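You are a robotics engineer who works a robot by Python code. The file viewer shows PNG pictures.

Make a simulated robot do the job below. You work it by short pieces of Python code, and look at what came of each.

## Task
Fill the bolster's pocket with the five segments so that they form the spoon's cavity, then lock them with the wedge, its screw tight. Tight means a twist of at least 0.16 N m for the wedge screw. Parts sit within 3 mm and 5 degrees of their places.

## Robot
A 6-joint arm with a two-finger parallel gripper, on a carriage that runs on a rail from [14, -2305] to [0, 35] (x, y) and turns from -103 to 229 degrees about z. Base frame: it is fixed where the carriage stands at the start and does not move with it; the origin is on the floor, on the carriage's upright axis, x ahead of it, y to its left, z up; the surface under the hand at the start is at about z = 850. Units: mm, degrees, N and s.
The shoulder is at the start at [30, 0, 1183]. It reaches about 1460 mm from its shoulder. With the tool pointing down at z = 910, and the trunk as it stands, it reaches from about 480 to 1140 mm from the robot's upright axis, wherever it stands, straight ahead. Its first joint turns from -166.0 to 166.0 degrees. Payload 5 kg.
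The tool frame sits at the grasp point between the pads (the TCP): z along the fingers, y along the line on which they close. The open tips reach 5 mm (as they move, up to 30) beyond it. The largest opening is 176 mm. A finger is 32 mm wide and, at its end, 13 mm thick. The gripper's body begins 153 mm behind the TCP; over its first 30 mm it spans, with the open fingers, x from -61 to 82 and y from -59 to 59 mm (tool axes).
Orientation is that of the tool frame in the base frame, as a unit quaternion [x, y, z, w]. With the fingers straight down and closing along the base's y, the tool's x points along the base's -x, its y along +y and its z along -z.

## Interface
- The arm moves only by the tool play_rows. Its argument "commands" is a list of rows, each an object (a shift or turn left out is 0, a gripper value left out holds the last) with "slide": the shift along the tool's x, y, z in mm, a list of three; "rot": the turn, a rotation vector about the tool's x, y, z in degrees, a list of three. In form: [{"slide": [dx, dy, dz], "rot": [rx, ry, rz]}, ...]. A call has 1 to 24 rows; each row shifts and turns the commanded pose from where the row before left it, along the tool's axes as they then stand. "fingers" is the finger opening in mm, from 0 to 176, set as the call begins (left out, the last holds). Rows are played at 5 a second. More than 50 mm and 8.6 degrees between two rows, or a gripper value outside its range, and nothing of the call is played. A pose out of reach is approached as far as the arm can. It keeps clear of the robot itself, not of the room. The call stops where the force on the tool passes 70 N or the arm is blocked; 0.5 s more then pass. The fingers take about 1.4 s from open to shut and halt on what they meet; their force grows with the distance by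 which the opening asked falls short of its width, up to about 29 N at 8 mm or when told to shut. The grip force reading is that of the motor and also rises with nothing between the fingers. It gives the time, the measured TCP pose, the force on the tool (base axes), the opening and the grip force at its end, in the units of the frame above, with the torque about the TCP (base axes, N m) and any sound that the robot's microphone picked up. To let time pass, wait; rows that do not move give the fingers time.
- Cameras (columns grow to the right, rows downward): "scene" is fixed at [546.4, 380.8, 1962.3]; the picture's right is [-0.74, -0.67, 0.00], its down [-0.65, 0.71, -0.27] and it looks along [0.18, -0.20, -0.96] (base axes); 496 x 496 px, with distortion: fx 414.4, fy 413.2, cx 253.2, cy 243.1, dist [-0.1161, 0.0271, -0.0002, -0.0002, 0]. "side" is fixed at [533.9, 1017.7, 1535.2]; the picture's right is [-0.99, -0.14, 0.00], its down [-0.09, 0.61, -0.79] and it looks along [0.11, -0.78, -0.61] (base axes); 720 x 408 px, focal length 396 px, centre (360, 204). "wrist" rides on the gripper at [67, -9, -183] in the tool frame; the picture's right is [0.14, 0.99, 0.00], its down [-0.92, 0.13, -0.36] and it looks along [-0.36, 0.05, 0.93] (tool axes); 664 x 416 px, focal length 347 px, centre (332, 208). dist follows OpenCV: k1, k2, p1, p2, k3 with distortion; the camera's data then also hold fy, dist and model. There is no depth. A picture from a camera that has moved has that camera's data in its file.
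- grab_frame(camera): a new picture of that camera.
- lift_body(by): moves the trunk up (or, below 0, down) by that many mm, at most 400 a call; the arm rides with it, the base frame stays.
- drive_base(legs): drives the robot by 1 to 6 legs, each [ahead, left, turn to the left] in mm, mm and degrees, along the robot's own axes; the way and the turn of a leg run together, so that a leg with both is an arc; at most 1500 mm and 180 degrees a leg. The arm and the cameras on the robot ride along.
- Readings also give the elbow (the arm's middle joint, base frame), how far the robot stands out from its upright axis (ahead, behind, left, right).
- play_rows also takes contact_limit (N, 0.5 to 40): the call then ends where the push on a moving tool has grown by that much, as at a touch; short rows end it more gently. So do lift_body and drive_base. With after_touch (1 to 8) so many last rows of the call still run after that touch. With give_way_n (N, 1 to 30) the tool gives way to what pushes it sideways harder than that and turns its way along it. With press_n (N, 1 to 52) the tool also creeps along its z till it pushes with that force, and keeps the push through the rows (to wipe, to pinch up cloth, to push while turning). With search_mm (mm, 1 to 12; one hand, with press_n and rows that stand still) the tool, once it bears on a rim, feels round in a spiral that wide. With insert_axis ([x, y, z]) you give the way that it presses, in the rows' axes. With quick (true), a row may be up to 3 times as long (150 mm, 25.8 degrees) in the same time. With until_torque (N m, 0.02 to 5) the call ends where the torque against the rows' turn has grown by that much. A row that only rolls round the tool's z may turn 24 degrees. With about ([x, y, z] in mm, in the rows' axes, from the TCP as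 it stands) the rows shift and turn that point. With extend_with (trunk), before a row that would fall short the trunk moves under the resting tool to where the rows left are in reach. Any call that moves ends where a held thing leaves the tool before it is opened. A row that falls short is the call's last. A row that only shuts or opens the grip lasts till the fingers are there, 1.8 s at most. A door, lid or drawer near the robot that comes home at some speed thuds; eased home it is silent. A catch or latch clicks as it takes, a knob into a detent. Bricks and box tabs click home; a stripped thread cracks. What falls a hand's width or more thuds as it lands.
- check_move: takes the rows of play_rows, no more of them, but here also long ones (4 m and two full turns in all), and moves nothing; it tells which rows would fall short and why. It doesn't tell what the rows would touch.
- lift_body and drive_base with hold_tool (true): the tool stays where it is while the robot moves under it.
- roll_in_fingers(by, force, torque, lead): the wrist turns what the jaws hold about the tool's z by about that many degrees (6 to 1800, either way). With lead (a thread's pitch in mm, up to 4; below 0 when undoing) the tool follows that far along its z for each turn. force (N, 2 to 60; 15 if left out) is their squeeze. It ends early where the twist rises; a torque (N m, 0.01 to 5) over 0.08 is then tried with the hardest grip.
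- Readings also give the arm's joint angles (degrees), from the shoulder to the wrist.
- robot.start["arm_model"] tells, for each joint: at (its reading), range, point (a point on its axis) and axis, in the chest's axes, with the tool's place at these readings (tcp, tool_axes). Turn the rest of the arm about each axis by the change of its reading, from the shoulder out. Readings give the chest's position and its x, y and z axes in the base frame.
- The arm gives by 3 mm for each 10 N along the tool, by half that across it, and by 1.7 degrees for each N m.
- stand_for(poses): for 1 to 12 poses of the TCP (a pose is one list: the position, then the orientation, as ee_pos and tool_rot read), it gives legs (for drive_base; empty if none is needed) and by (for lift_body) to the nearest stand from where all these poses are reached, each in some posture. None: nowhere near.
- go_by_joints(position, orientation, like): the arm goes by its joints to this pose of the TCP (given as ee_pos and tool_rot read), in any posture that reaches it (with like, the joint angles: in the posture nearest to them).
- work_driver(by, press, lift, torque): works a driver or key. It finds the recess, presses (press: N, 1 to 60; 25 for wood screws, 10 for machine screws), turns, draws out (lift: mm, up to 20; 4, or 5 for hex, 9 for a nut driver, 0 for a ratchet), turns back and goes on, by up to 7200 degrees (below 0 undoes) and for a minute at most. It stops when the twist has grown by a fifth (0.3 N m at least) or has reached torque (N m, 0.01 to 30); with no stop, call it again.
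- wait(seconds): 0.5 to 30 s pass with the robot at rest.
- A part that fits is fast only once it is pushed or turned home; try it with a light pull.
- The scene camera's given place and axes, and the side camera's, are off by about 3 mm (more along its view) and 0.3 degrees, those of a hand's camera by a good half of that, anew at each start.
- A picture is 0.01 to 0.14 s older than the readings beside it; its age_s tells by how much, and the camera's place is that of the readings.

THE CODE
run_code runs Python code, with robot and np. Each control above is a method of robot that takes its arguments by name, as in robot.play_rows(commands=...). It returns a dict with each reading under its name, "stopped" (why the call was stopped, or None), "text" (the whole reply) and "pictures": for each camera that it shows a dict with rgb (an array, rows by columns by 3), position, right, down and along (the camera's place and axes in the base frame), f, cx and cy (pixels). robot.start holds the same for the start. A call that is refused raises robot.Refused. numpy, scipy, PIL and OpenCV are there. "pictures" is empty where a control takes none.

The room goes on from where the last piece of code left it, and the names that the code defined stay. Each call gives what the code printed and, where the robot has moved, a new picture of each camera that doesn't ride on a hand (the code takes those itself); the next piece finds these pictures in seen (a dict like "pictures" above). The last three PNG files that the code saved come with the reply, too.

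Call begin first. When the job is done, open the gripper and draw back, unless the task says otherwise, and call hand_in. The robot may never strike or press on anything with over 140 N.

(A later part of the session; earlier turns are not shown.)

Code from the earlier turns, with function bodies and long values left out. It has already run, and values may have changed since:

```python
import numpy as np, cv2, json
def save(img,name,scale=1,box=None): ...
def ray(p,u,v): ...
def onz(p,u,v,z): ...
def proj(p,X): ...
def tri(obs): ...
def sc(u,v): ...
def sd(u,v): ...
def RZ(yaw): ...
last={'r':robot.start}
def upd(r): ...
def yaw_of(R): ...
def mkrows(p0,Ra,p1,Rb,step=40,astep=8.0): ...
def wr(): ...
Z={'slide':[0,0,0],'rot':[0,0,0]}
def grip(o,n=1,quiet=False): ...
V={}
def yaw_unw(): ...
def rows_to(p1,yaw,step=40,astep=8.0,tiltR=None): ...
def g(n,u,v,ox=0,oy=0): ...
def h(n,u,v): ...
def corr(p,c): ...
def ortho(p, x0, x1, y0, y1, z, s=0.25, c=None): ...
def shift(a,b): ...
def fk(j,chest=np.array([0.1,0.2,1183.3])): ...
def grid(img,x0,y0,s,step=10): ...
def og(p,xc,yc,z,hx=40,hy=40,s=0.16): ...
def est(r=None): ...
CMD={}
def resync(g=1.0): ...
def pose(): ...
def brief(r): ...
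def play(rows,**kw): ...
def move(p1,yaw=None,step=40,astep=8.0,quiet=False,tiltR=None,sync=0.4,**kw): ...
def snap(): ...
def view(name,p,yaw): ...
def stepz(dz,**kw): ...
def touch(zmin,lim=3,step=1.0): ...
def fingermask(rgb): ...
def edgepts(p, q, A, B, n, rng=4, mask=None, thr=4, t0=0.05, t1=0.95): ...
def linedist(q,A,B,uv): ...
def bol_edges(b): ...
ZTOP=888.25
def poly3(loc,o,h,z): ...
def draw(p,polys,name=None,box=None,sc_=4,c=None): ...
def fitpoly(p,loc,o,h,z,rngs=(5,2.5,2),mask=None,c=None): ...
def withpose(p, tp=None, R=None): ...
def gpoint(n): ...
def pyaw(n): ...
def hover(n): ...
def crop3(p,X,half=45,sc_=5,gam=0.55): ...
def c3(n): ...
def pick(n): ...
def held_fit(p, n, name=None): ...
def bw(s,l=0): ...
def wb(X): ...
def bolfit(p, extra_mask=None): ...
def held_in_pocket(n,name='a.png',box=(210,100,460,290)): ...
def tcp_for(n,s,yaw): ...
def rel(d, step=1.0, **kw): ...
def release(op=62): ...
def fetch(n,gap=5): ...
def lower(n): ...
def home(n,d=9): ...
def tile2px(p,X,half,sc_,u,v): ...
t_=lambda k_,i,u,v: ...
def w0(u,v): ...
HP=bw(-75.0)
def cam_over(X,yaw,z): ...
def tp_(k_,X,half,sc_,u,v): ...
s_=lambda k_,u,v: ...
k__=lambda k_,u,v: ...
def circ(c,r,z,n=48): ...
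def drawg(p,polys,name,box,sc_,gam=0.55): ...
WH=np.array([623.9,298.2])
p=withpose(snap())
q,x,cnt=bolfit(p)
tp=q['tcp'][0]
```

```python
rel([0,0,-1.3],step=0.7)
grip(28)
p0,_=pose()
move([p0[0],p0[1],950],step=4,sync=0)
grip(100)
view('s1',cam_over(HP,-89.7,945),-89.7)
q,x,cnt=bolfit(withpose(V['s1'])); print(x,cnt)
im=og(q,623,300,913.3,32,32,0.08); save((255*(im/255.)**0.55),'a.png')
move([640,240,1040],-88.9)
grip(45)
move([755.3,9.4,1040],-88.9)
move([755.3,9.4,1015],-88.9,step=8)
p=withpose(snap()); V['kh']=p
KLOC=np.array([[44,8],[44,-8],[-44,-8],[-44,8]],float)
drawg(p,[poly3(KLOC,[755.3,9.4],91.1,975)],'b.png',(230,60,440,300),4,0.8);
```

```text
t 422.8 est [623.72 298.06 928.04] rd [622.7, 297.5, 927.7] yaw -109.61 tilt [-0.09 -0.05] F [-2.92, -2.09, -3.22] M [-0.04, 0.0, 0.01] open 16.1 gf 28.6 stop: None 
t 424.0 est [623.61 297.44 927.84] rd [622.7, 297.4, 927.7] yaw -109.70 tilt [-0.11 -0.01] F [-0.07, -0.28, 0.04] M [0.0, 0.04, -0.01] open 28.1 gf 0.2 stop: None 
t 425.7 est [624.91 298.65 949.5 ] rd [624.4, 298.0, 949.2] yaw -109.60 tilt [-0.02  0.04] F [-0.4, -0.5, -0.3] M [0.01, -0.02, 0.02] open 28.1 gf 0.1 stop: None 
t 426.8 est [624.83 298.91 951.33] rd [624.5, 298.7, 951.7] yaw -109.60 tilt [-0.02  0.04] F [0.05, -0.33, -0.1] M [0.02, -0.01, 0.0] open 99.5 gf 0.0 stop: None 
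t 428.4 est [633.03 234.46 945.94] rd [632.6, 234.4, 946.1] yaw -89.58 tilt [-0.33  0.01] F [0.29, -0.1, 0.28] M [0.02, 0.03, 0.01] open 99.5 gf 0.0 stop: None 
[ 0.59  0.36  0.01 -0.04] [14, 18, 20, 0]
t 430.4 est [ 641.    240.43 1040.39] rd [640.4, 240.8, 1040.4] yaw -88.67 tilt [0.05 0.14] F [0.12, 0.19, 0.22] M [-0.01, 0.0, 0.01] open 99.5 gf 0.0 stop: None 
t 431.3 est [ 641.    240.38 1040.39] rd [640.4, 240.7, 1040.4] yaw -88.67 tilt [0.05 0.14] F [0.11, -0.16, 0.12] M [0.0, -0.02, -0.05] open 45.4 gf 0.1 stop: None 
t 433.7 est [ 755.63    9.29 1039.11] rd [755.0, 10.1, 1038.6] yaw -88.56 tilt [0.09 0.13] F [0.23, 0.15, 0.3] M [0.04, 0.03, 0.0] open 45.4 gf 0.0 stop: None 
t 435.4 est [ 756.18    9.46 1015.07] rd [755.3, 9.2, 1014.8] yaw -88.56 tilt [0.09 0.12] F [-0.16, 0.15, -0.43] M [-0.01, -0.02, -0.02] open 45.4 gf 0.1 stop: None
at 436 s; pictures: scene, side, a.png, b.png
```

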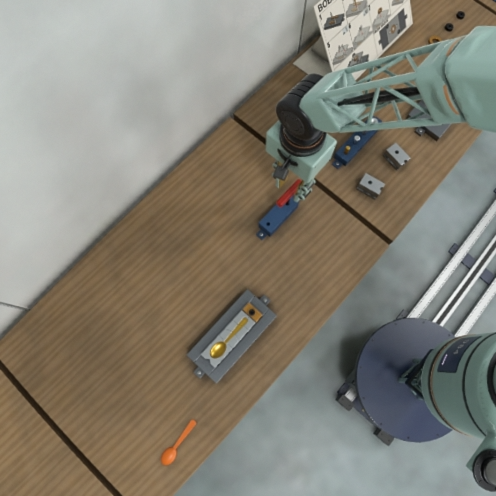

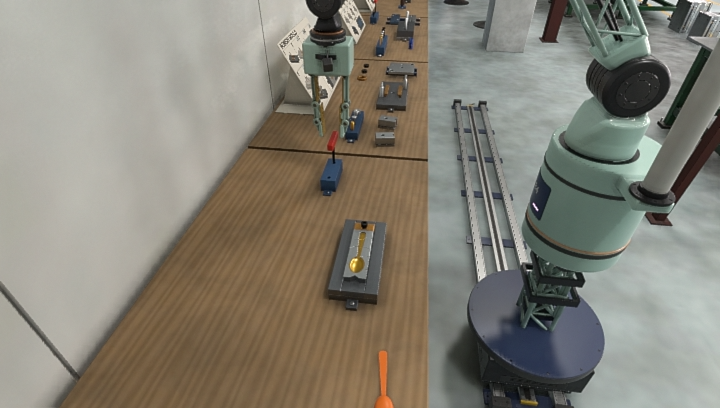

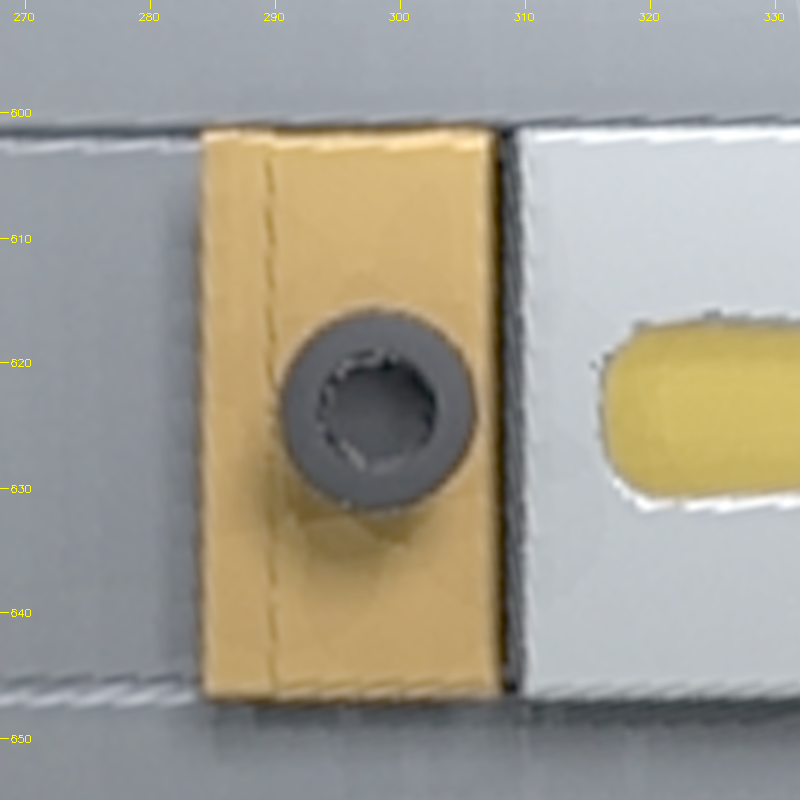

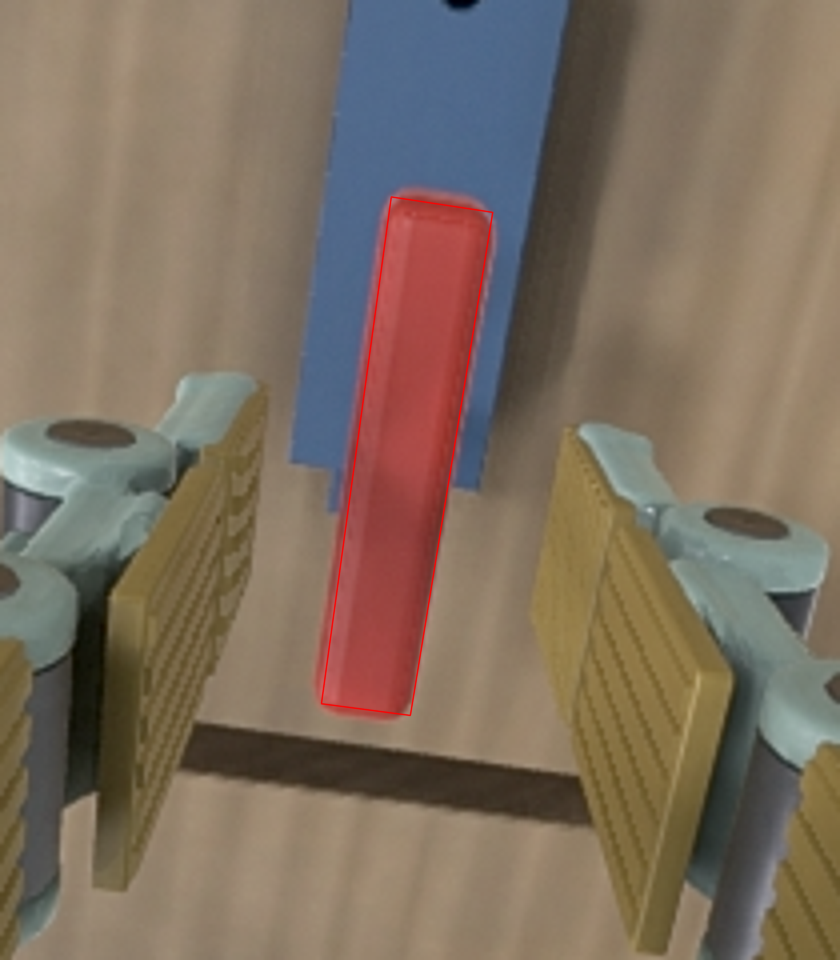

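```python
grip(36)
r=move([755.0,9.5,981],-89.2,step=3,contact_limit=5)
r=grip(0); r=upd(robot.wait(seconds=0.7)); brief(r)
p=withpose(snap()); V['kg']=p
KPICK=(p['tcp'][0].copy(),p['tcp'][1],CMD['p'].copy(),CMD['R'])
print(KPICK[0],KPICK[2])
KLOC=np.array([[45,9],[45,-9],[-45,-9],[-45,9]],float)
a=drawg(p,[poly3(KLOC,p['tcp'][0],yaw_of(p['tcp'][1]),975)],None,(230,60,440,300),4,0.8)
sd_=robot.grab_frame(camera='side')['pictures']['side']
save(np.hstack([a,crop3(sd_,p['tcp'][0]-[0,0,40],40,12,0.7)]),'a.png')
```

```text
t 436.4 est [ 755.87    9.2  1014.65] rd [755.2, 9.2, 1014.8] yaw -88.67 tilt [-0.4  -0.19] F [-0.29, -0.02, 0.1] M [0.01, -0.02, -0.01] open 36.1 gf 0.0 stop: None 
t 439.6 est [755.43   9.28 980.92] rd [755.1, 9.3, 980.0] yaw -89.16 tilt [-0.3  -0.18] F [0.25, -0.26, -0.11] M [-0.06, -0.02, 0.04] open 36.1 gf 0.1 stop: None 
t 440.4 est [755.38   9.33 980.92] rd [755.0, 9.4, 980.0] yaw -89.16 tilt [-0.3  -0.18] F [-0.33, -0.33, 0.0] M [0.0, 0.04, 0.0] open 17.9 gf 28.6 stop: None 
t 441.1 est [755.38   9.33 980.92] rd [755.0, 9.4, 980.0] yaw -89.16 tilt [-0.3  -0.18] F [0.14, -0.05, 0.42] M [0.0, 0.02, 0.0] open 17.9 gf 28.7 stop: None 
[755.38   9.33 980.92] [755.17   9.41 980.97]
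at 442 s; pictures: scene, side, a.png
```

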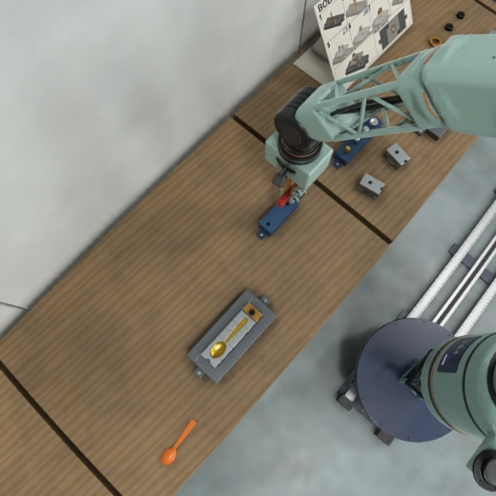

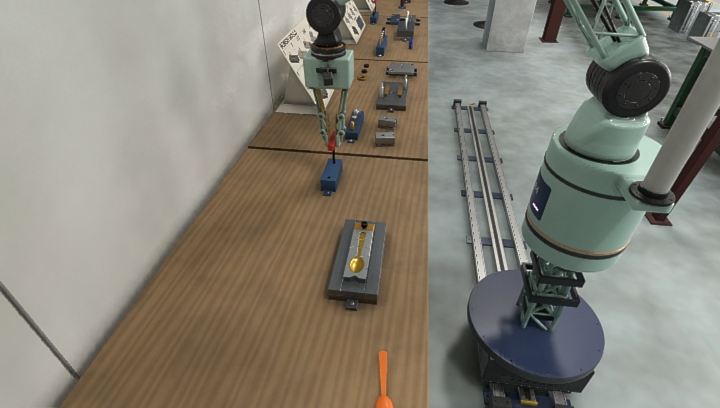

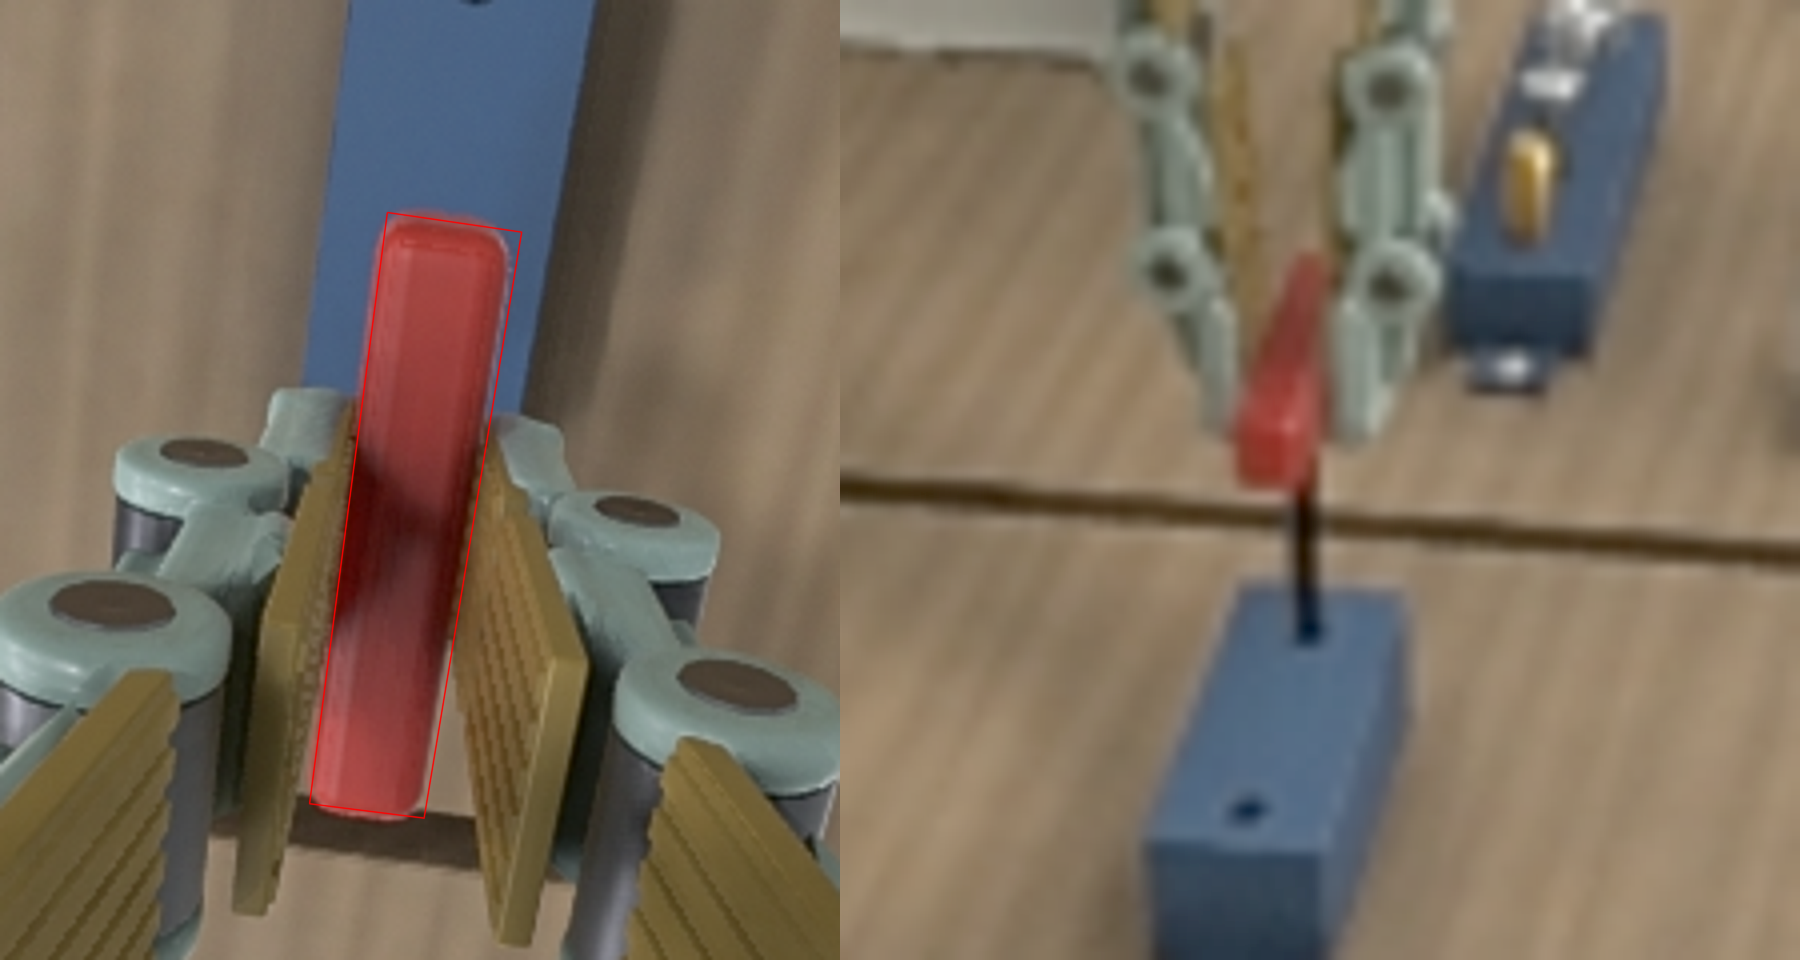

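```python
rel([0,0,24],step=2,contact_limit=8)
rel([0,0,40],step=5,contact_limit=8)
move([740,60,1060],-89.2,step=25)
move([662,285,1060],-89.2,step=25)
sd_=robot.grab_frame(camera='side')['pictures']['side']
p=withpose(snap()); V['kl']=p
a=drawg(p,[poly3(KLOC,p['tcp'][0],yaw_of(p['tcp'][1]),p['tcp'][0][2]-6)],None,(230,60,440,300),4,0.8)
save(np.hstack([a,crop3(sd_,p['tcp'][0]-[0,0,70],40,12,0.7)]),'a.png')
move([662,285,1022],-89.2,step=10,contact_limit=3)
zk=touch(995); print(zk, 'tip is',zk-ZTOP,'below the TCP')
move([662,285,1055],-89.2,step=10)
```

```text
t 444.9 est [ 754.81   10.28 1005.36] rd [753.9, 10.3, 1005.2] yaw -89.11 tilt [-0. -0.] F [-0.02, -0.55, -1.04] M [-0.06, -0.04, -0.03] open 17.9 gf 28.3 stop: None 
t 447.4 est [ 754.76    9.28 1045.39] rd [754.3, 8.3, 1046.2] yaw -89.11 tilt [-0.1 -0. ] F [0.06, 0.15, -1.16] M [0.02, 0.01, -0.01] open 17.9 gf 28.3 stop: None 
t 449.0 est [ 741.46   59.88 1060.88] rd [740.7, 59.9, 1061.2] yaw -89.11 tilt [-0. -0.] F [-0.36, -0.13, -0.88] M [-0.05, 0.0, 0.0] open 17.9 gf 29.0 stop: None 
t 452.0 est [ 662.96  284.36 1060.47] rd [662.4, 284.4, 1060.4] yaw -89.11 tilt [-0. -0.] F [0.18, -0.32, -1.28] M [0.03, -0.02, 0.01] open 17.9 gf 28.1 stop: None 
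t 455.1 est [ 663.14  285.41 1021.81] rd [663.0, 285.3, 1021.9] yaw -89.11 tilt [-0.09 -0.04] F [0.19, 0.16, -0.93] M [-0.01, 0.0, -0.01] open 17.9 gf 28.6 stop: None 
t 458.3 est [ 662.8   286.19 1010.74] rd [662.2, 286.8, 1010.4] yaw -89.11 tilt [-0. -0.] F [1.1, -1.2, 0.6] M [-0.01, 0.06, 0.0] open 17.9 gf 28.0 stop: stopped in row 14: the force on the tool changed by as much as was asked; the commanded pose now lies on the row's line, as far along as the tool got 
1010.7441946478839 tip is 122.49419464788389 below the TCP
t 460.3 est [ 661.99  284.15 1054.65] rd [661.6, 284.5, 1054.7] yaw -89.61 tilt [-0. -0.] F [-0.14, -0.02, -1.38] M [0.02, 0.03, 0.03] open 17.9 gf 28.9 stop: None
at 460 s; pictures: scene, side, a.png
```

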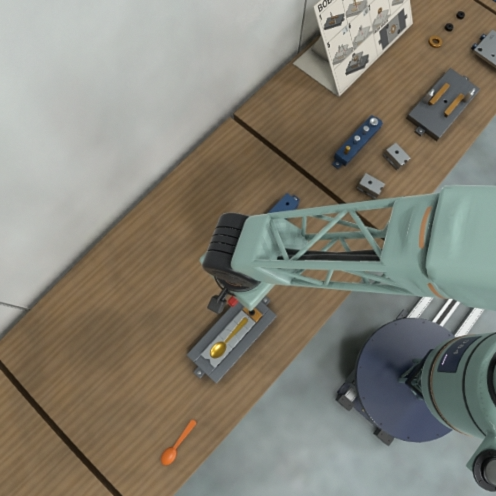

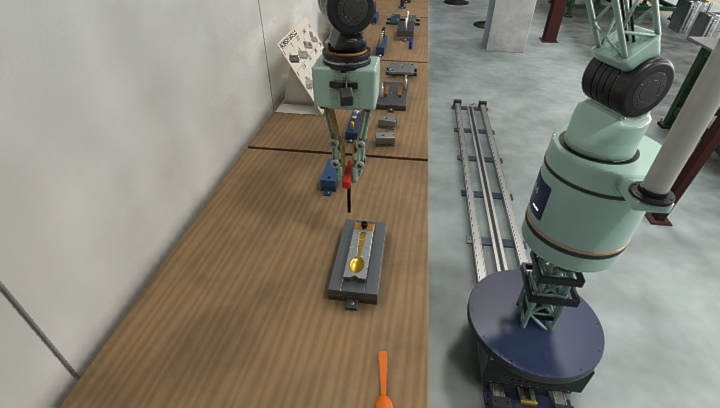

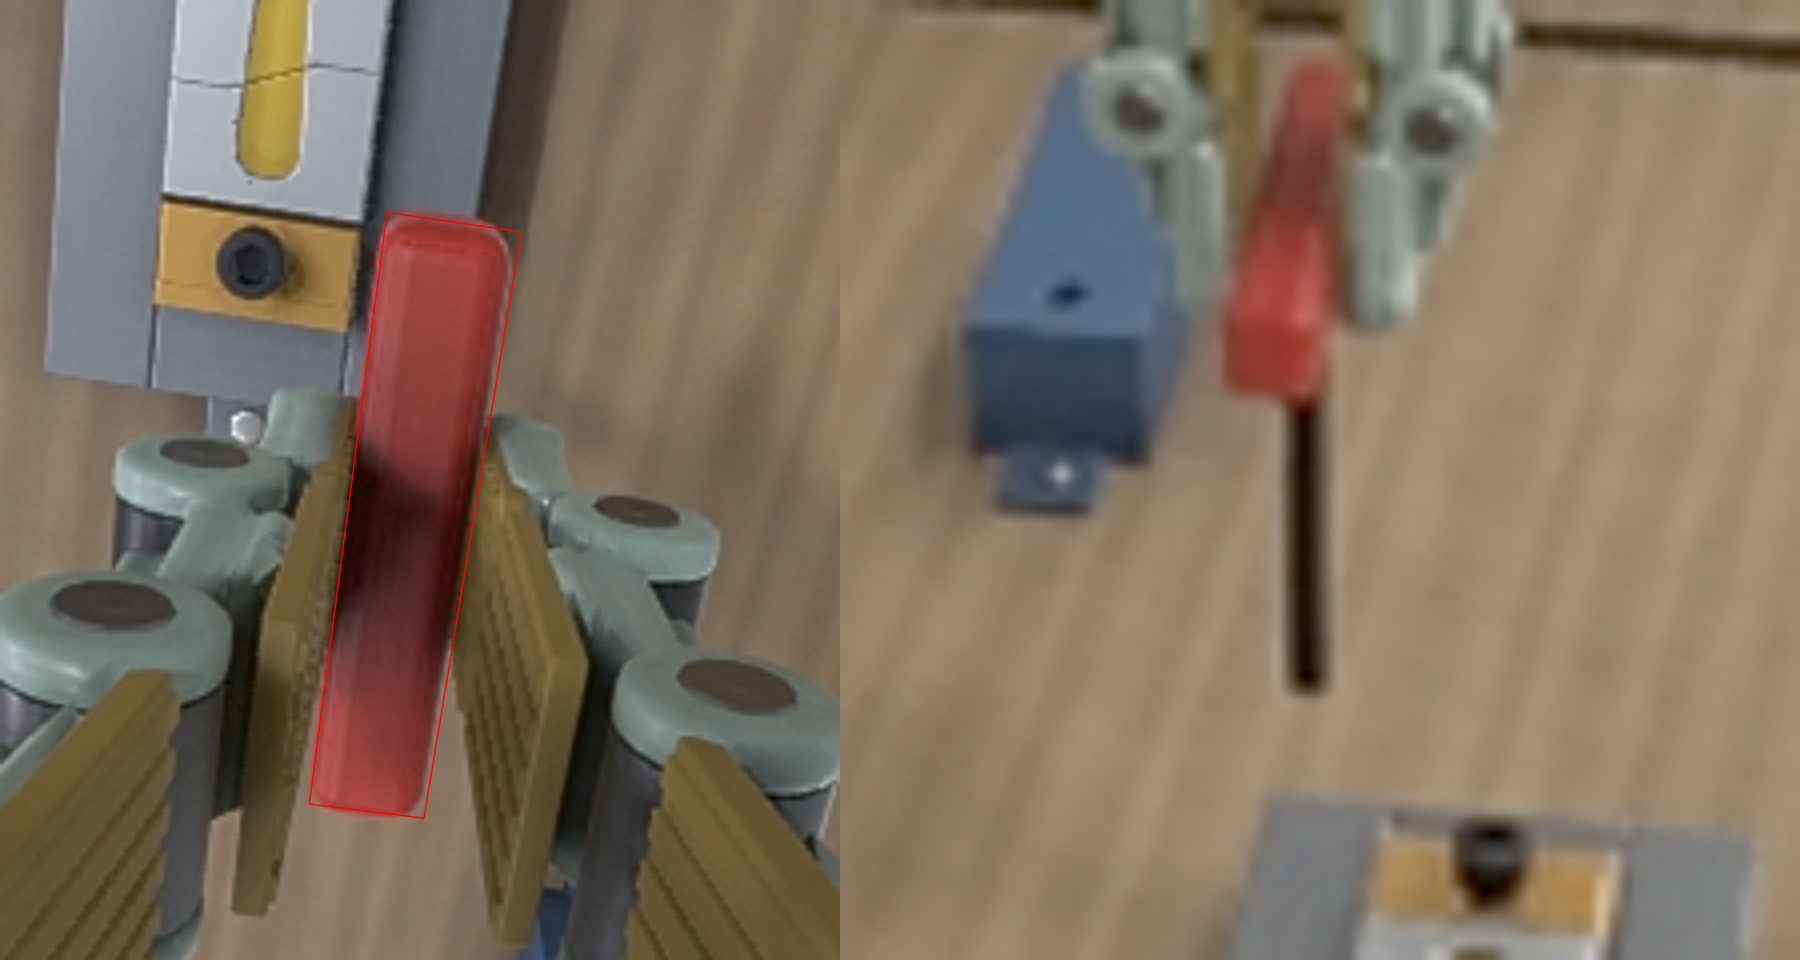

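```python
SC=np.array([623.8,298.3])
def darkx(p,X,half=7,rows=(-1,0,1)):
    uv=proj(p,X)[0]; u,v=int(round(uv[0])),int(round(uv[1])); g_=p['rgb'].astype(float).sum(2)
    pr=np.mean([g_[v+k_,u-half:u+half+1] for k_ in rows],0); bg=np.linspace(pr[:2].mean(),pr[-2:].mean(),len(pr))
    w=np.clip(bg-pr-0.3*(bg-pr).max(),0,None); return (w*np.arange(u-half,u+half+1)).sum()/w.sum()-uv[0]
tiles=[]
for yw in(-89.7,0.3,90.3,178):
    move([*SC,1075],yw)
    sd_=robot.grab_frame(camera='side')['pictures']['side']; tp,R=est()
    X=tp+R.apply([0,0,112]); X2=tp+R.apply([0,0,70])
    print(yw,'tip px off',darkx(sd_,X),'mid',darkx(sd_,X2),'screw',darkx(sd_,[*SC,911],rows=(0,1)))
    tiles.append(crop3(sd_,X,30,7,0.7))
save(np.hstack(tiles),'a.png')
```

```text
t 461.6 est [ 622.95  297.94 1074.74] rd [622.1, 297.7, 1075.0] yaw -89.61 tilt [-0. -0.] F [0.19, -0.17, -1.68] M [-0.02, -0.06, -0.01] open 17.9 gf 28.8 stop: None 
-89.7 tip px off -2.7561685601489785 mid -2.713283833420519 screw -2.30220116856151
t 464.8 est [ 623.2   298.63 1075.63] rd [622.5, 298.2, 1076.2] yaw -0.16 tilt [-0.06  0.11] F [-0.17, -0.05, -1.31] M [-0.01, 0.05, 0.02] open 17.9 gf 28.5 stop: None 
0.3 tip px off -2.441722377745805 mid -2.4647462612863364 screw -2.284855858218066
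t 468.2 est [ 622.49  297.8  1074.19] rd [621.9, 297.5, 1073.9] yaw 90.32 tilt [-0.12  0.01] F [-0.59, 0.09, -1.36] M [-0.01, 0.02, 0.04] open 17.9 gf 28.5 stop: None 
90.3 tip px off -2.3360013937991084 mid -2.4999434817228803 screw -2.2868331437770735
t 471.5 est [ 623.3   298.71 1075.27] rd [622.4, 298.7, 1074.9] yaw 177.95 tilt [-0.04 -0.16] F [-0.29, -0.19, -1.3] M [-0.02, -0.01, -0.03] open 17.9 gf 28.2 stop: None 
178 tip px off -2.395654737433233 mid -2.557150441848762 screw -2.298930524163893
at 471 s; pictures: scene, side, a.png
```

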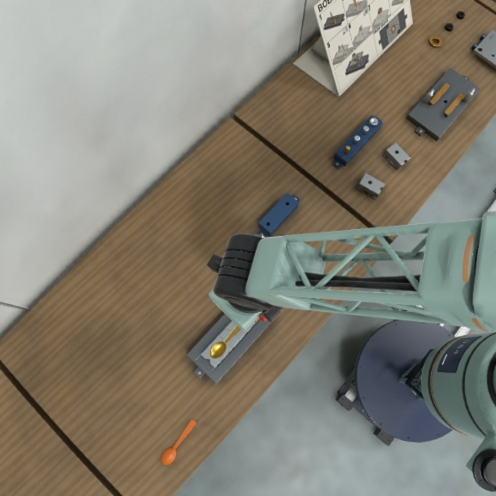

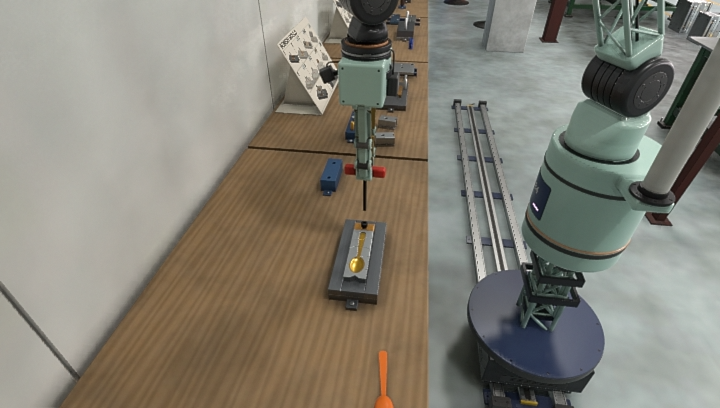

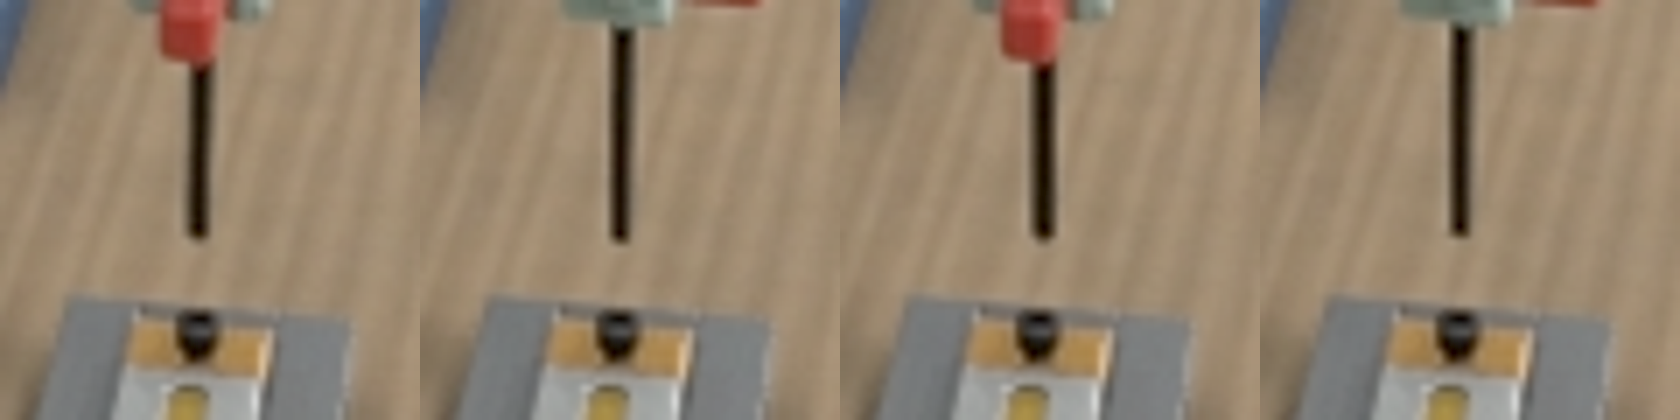

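```python
move([*SC,1060],120)
move([*SC,1041.5],120,step=5,contact_limit=3)
r=upd(robot.work_driver(by=2000,press=10,lift=5,torque=0.3)); resync()
print(r['text']); brief(r)
sd_=robot.grab_frame(camera='side')['pictures']['side']
p=withpose(snap()); V['kd']=p
a=drawg(p,[],None,(230,60,440,300),4,0.8)
save(np.hstack([a,crop3(sd_,[*SC,950],40,12,0.7)]),'a.png')
```

```text
t 473.9 est [ 623.86  298.24 1060.18] rd [623.2, 298.1, 1060.9] yaw 120.29 tilt [0.09 0.04] F [-0.01, -0.48, -1.01] M [-0.01, -0.02, 0.03] open 17.9 gf 28.9 stop: None 
t 475.7 est [ 623.22  299.32 1041.5 ] rd [622.0, 299.0, 1041.3] yaw 119.79 tilt [0.17 0.09] F [0.25, 0.3, -1.17] M [-0.04, 0.0, -0.02] open 17.9 gf 28.5 stop: None 
time_s: 539.5
ee_pos: [622.8, 297.5, 1035.0]
tool_rot: [0.783, 0.622, 0.0, -0.001]
ft_force: [-0.9, -0.4, -0.8]
moment: [-0.05, 0.02, 0.0]
opening: 17.9
finger_force: 28.7
joint angles: [-26.6, 29.4, 0.0, 115.6, 0.2, 35.2, 129.5]
elbow: [350.0, 160.8, 1730.3]
trunk travel left (down, up): [-150.0, 200.0]
robot x, y, heading: [0.6, -1.6, -0.2]
stands out: [695.0, 247.0, 386.0, 2536.0]
chest position: [1.3, 0.2, 1182.9]
chest axes: [[1.0, 0.0, -0.0001], [0.0, 1.0, -0.0001], [0.0001, 0.0001, 1.0]]
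turned: 705.0
t 539.5 est [ 623.62  297.74 1034.6 ] rd [622.8, 297.5, 1035.0] yaw -103.07 tilt [-0.23  0.01] F [-0.9, -0.4, -0.8] M [-0.05, 0.02, 0.0] open 17.9 gf 28.7 stop: None
at 540 s; pictures: scene, side, a.png
```

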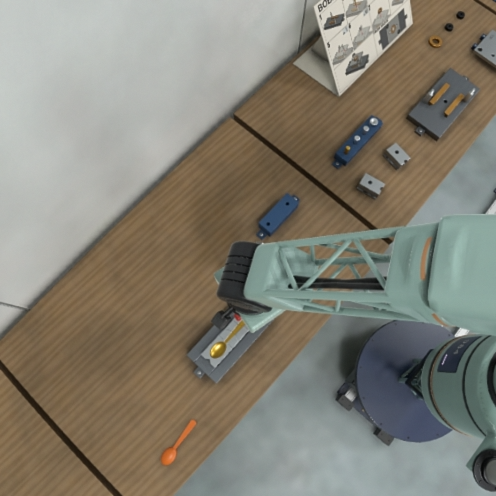

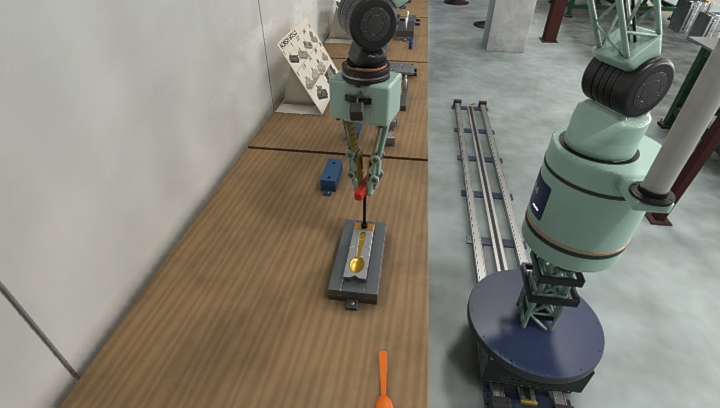

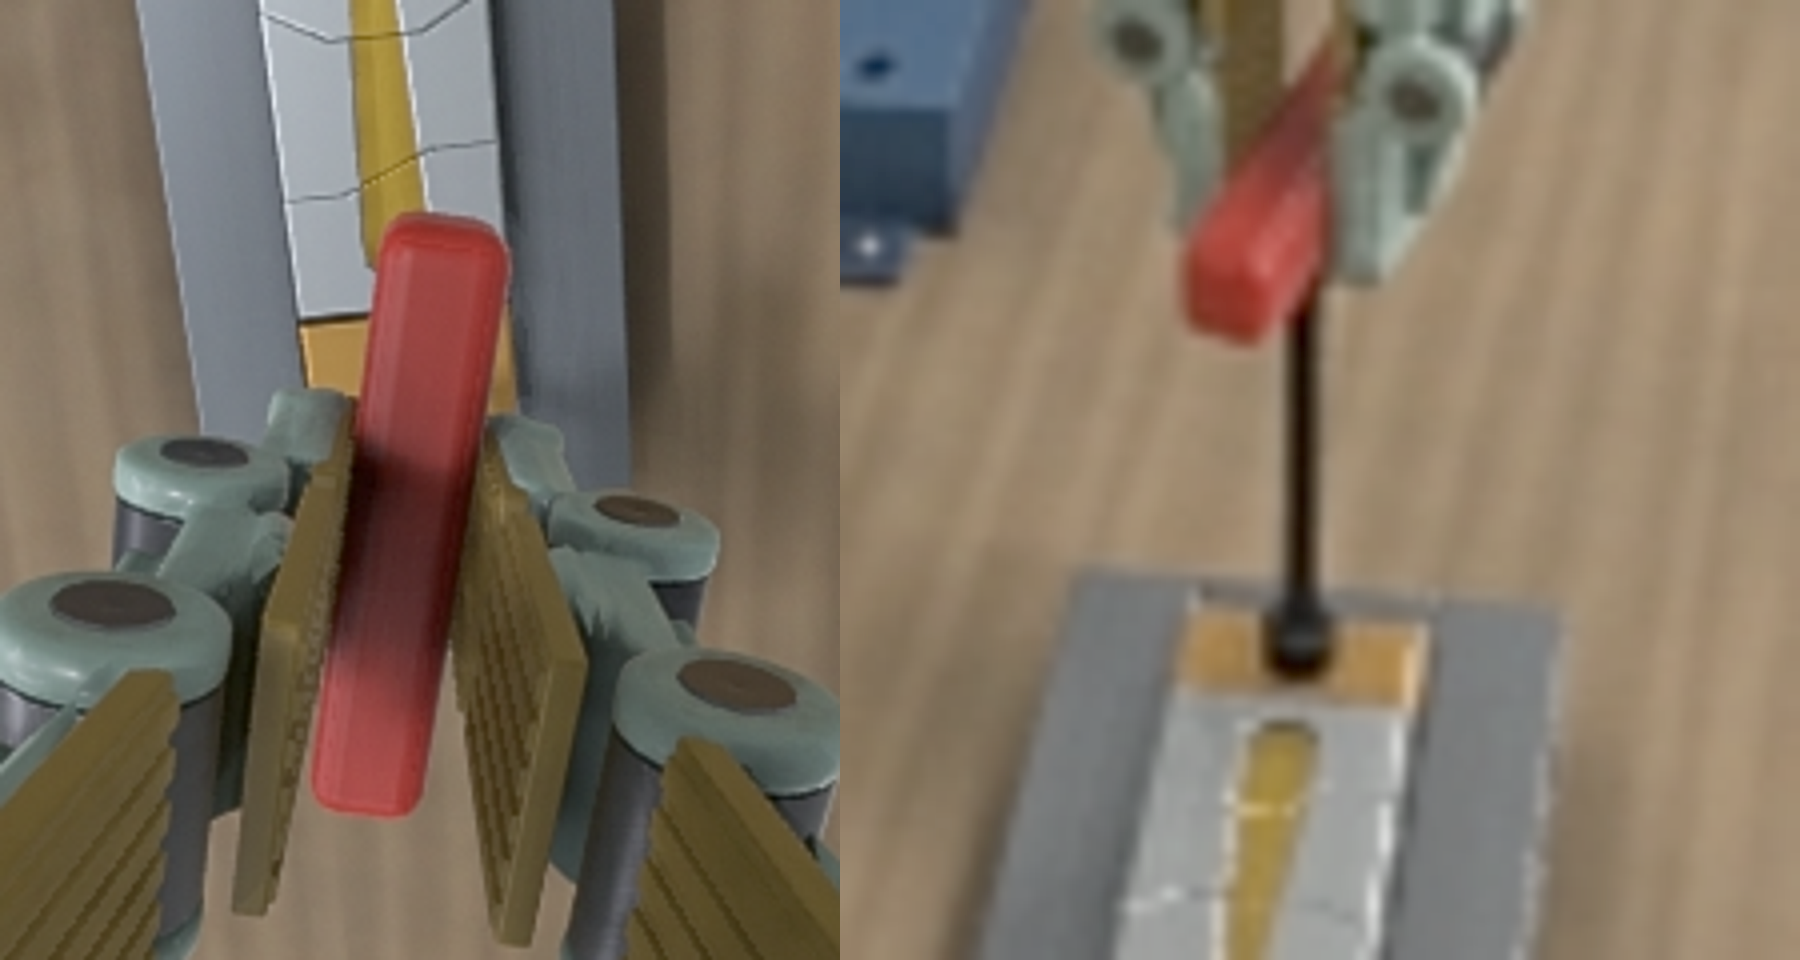

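```python
rel([0,0,6],step=2,contact_limit=5)
move([*SC,1042],120)
move([*SC,1038.5],120,step=2,contact_limit=3)
r=upd(robot.work_driver(by=1400,press=10,lift=5,torque=0.3)); resync()
print(r['text']); brief(r)
sd_=robot.grab_frame(camera='side')['pictures']['side']
p=withpose(snap()); V['kd2']=p
a=drawg(p,[],None,(230,60,440,300),4,0.8)
save(np.hstack([a,crop3(sd_,[*SC,950],40,12,0.7)]),'a.png')
```

```text
t 541.4 est [ 623.52  297.75 1041.02] rd [623.1, 297.8, 1041.5] yaw -103.07 tilt [-0.15  0.06] F [0.26, 0.15, -0.98] M [0.02, -0.01, -0.01] open 17.9 gf 28.9 stop: None 
t 548.1 est [ 623.81  297.51 1041.28] rd [623.3, 297.8, 1041.4] yaw 120.07 tilt [-0.02  0.25] F [-0.19, 0.01, -1.22] M [0.0, 0.03, -0.02] open 17.9 gf 28.5 stop: None 
t 549.5 est [ 622.94  297.41 1036.81] rd [622.2, 298.0, 1037.0] yaw 120.07 tilt [-0.11  0.2 ] F [0.12, 0.06, -1.2] M [-0.02, -0.01, -0.02] open 17.9 gf 27.9 stop: None 
time_s: 589.6
ee_pos: [623.4, 298.0, 1026.3]
tool_rot: [0.074, 0.997, -0.004, 0.001]
ft_force: [0.3, -0.7, 0.1]
moment: [-0.03, 0.0, 0.01]
opening: 17.9
finger_force: 28.2
joint angles: [-26.9, 29.9, 0.0, 115.9, -0.8, 34.2, 36.1]
elbow: [351.5, 166.9, 1722.9]
trunk travel left (down, up): [-150.0, 200.0]
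robot x, y, heading: [0.6, -1.6, -0.2]
stands out: [693.0, 247.0, 367.0, 2536.0]
chest position: [1.2, 0.1, 1182.8]
chest axes: [[1.0, 0.0, 0.0], [0.0, 1.0, 0.0], [0.0, 0.0, 1.0]]
turned: 421.0
stopped: the twist has grown
t 589.6 est [ 624.15  298.21 1026.51] rd [623.4, 298.0, 1026.3] yaw -8.54 tilt [ 0.2 -0.4] F [0.3, -0.7, 0.1] M [-0.03, 0.0, 0.01] open 17.9 gf 28.2 stop: the twist has grown
at 590 s; pictures: scene, side, a.png
```

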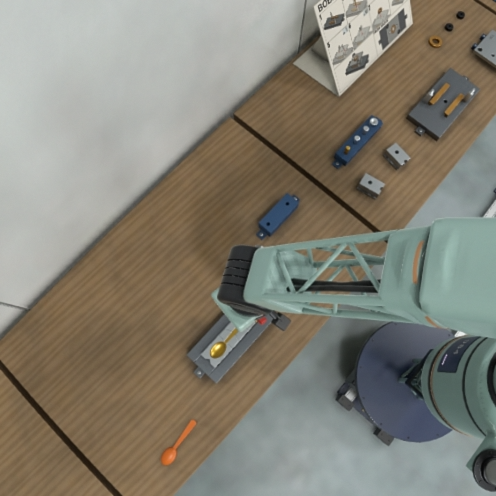

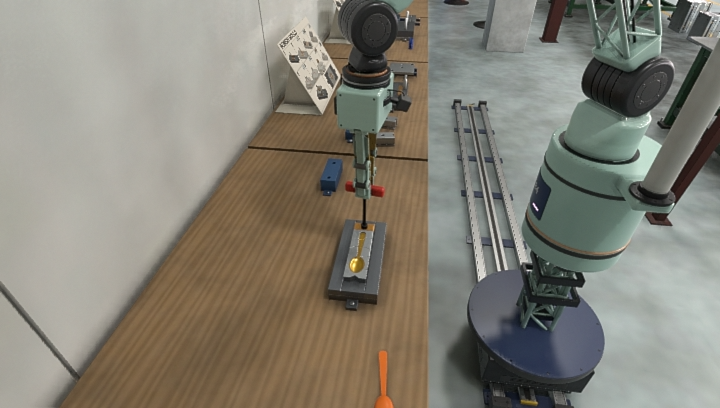

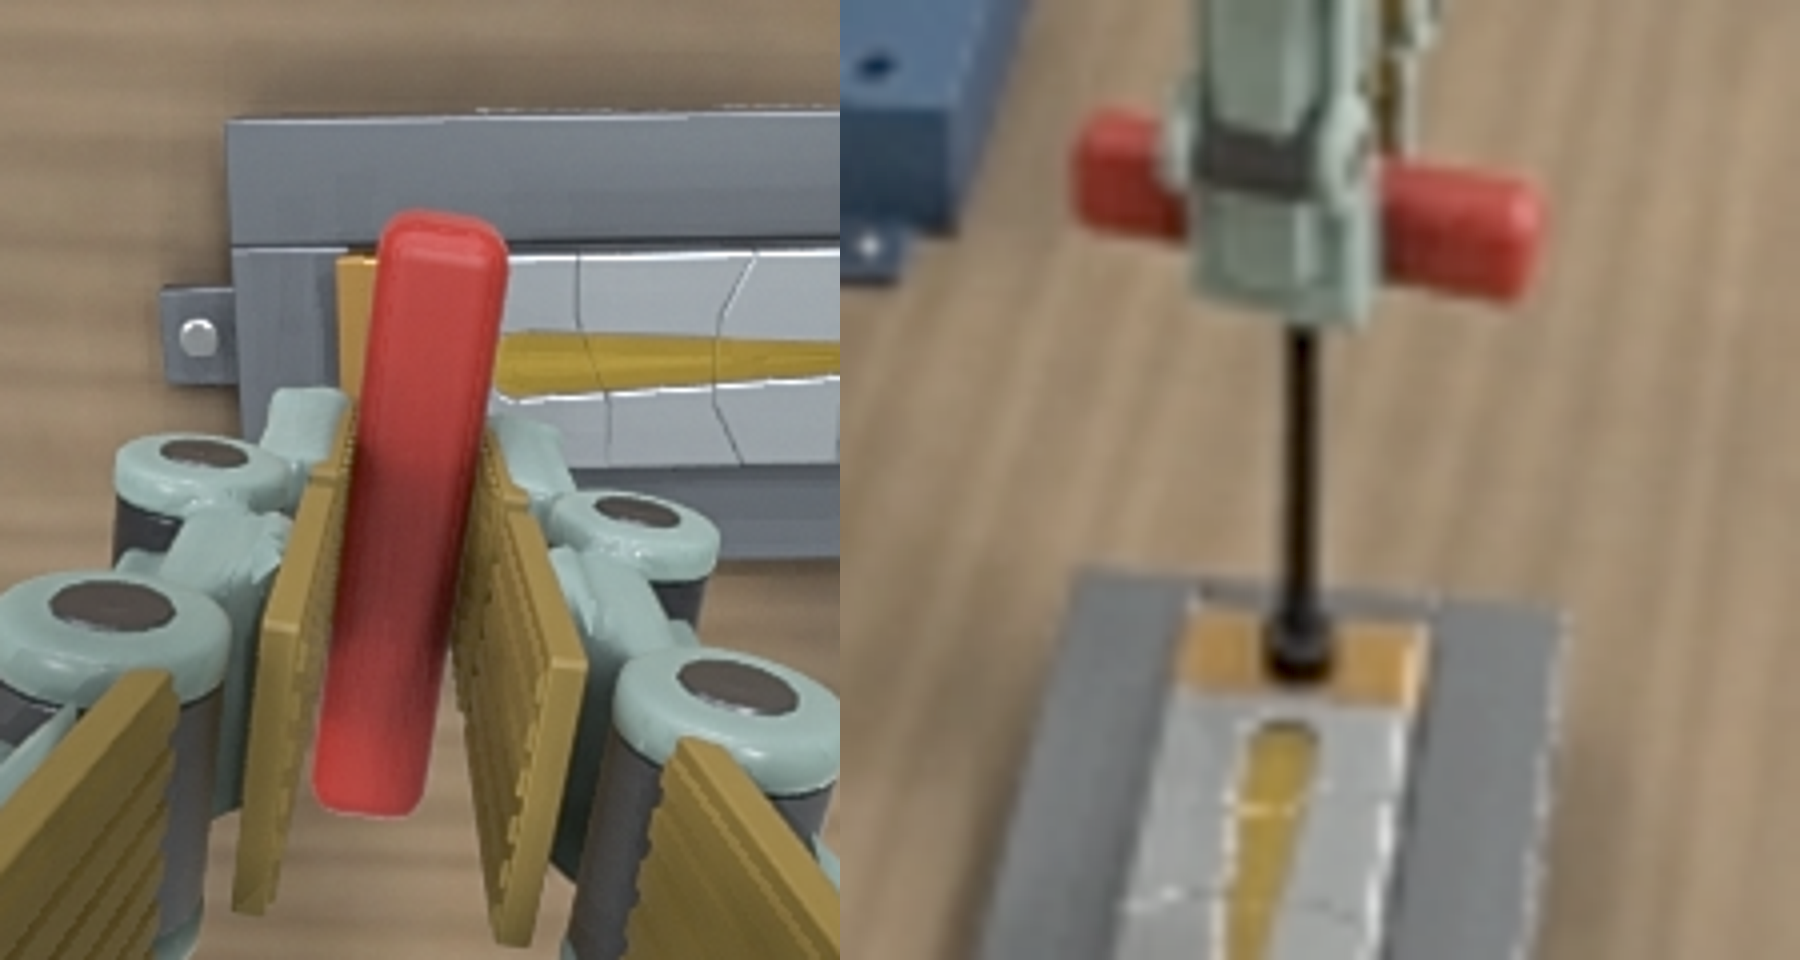

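```python
def mz(n=4):
    rs=[upd(robot.wait(seconds=0.5)) for _ in range(n)]
    return np.mean([r['moment'] for r in rs],0),np.mean([r['mean force'] for r in rs],0),np.mean([yaw_of(est(r)[1]) for r in rs])
rel([0,0,-1.5],step=0.5)
print(mz())
for i in range(14):
    r=play([{'slide':[0,0,0],'rot':[0,0,1.5]},Z])
    m,f,y=mz(3); print(i,'M',np.round(m,3).tolist(),'F',f,'yaw %.1f'%y,last['r']['opening'],[l for l in r['text'].split('\n') if 'sound' in l or 'hear' in l])
    if abs(m[2])>0.28: break
```

```text
t 591.2 est [ 623.67  298.25 1026.3 ] rd [623.4, 297.8, 1026.3] yaw -8.61 tilt [ 0.15 -0.3 ] F [-0.12, -0.37, 2.45] M [0.0, 0.0, 0.01] open 17.9 gf 28.6 stop: None 
(array([-0.01,  0.03,  0.01]), array([-0.01,  0.07,  2.61]), np.float64(-8.60817097837953))
0 M [-0.007, -0.007, 0.037] F [-0.09 -0.12  2.86] yaw -10.2 17.9 []
1 M [0.01, 0.08, 0.257] F [ 0.66 -0.23  2.65] yaw -11.3 17.9 []
2 M [0.05, 0.01, 0.293] F [-0.4  -0.64  5.32] yaw -12.8 17.9 []
at 599 s; pictures: scene, side
```

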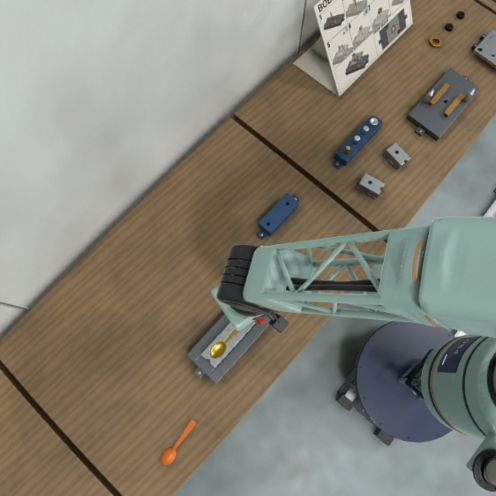

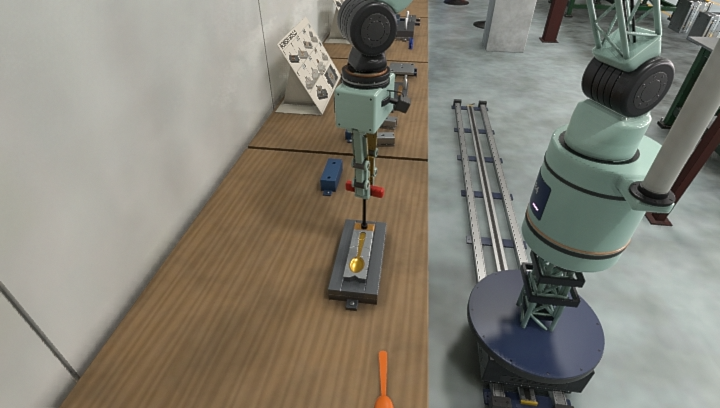

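```python
r=play([{'slide':[0,0,0],'rot':[0,0,-1.6]},Z]); m,f,y=mz(3); print(np.round(m,3).tolist(),f,y)
if m[2]>0.06:
    r=play([{'slide':[0,0,0],'rot':[0,0,-0.8]},Z]); m,f,y=mz(3); print(np.round(m,3).tolist(),f,y)
rel([0,0,3],step=1)
rel([0,0,12],step=1,contact_limit=6)
```

```text
[0.017, 0.017, 0.037] [-0.05 -0.14  3.16] -11.774163735477552
t 602.5 est [ 623.72  297.8  1026.3 ] rd [623.6, 297.6, 1026.3] yaw -11.77 tilt [ 0.01 -0.25] F [-0.02, 0.11, -2.74] M [0.02, 0.02, 0.07] open 17.9 gf 28.4 stop: None 
t 604.3 est [ 624.06  298.54 1026.96] rd [623.8, 298.8, 1027.1] yaw -11.77 tilt [ 0.01 -0.25] F [-0.82, -0.06, -0.22] M [-0.01, 0.03, 0.02] open 17.9 gf 28.1 stop: None 
   STOP: stopped in row 4: the force on the tool changed by as much as was aske
at 604 s; pictures: scene, side
```

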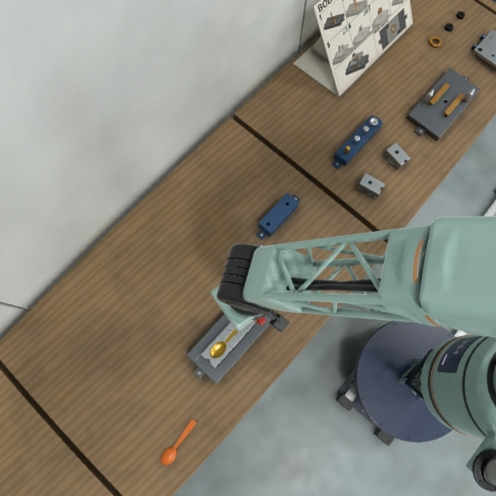

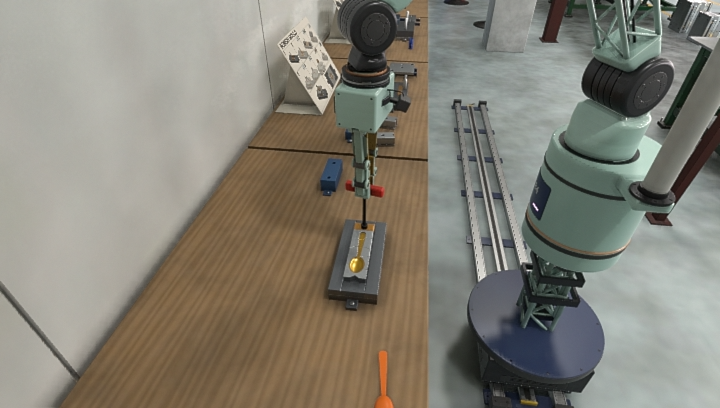

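```python
r=play([{'slide':[0,0,0],'rot':[0,0,-1.2]},Z]); m,f,y=mz(3); print(np.round(m,3).tolist(),f,y)
rel([0,0,12],step=1,contact_limit=8)
```

```text
[0.003, 0.173, 0.023] [-0.58 -0.36 -0.32] -10.19414041214438
t 610.0 est [ 624.24  298.64 1038.48] rd [623.5, 298.4, 1038.1] yaw -10.29 tilt [ 0.44 -0.42] F [0.29, -0.22, -1.1] M [-0.01, 0.05, 0.03] open 17.9 gf 28.8 stop: None
at 610 s; pictures: scene, side
```

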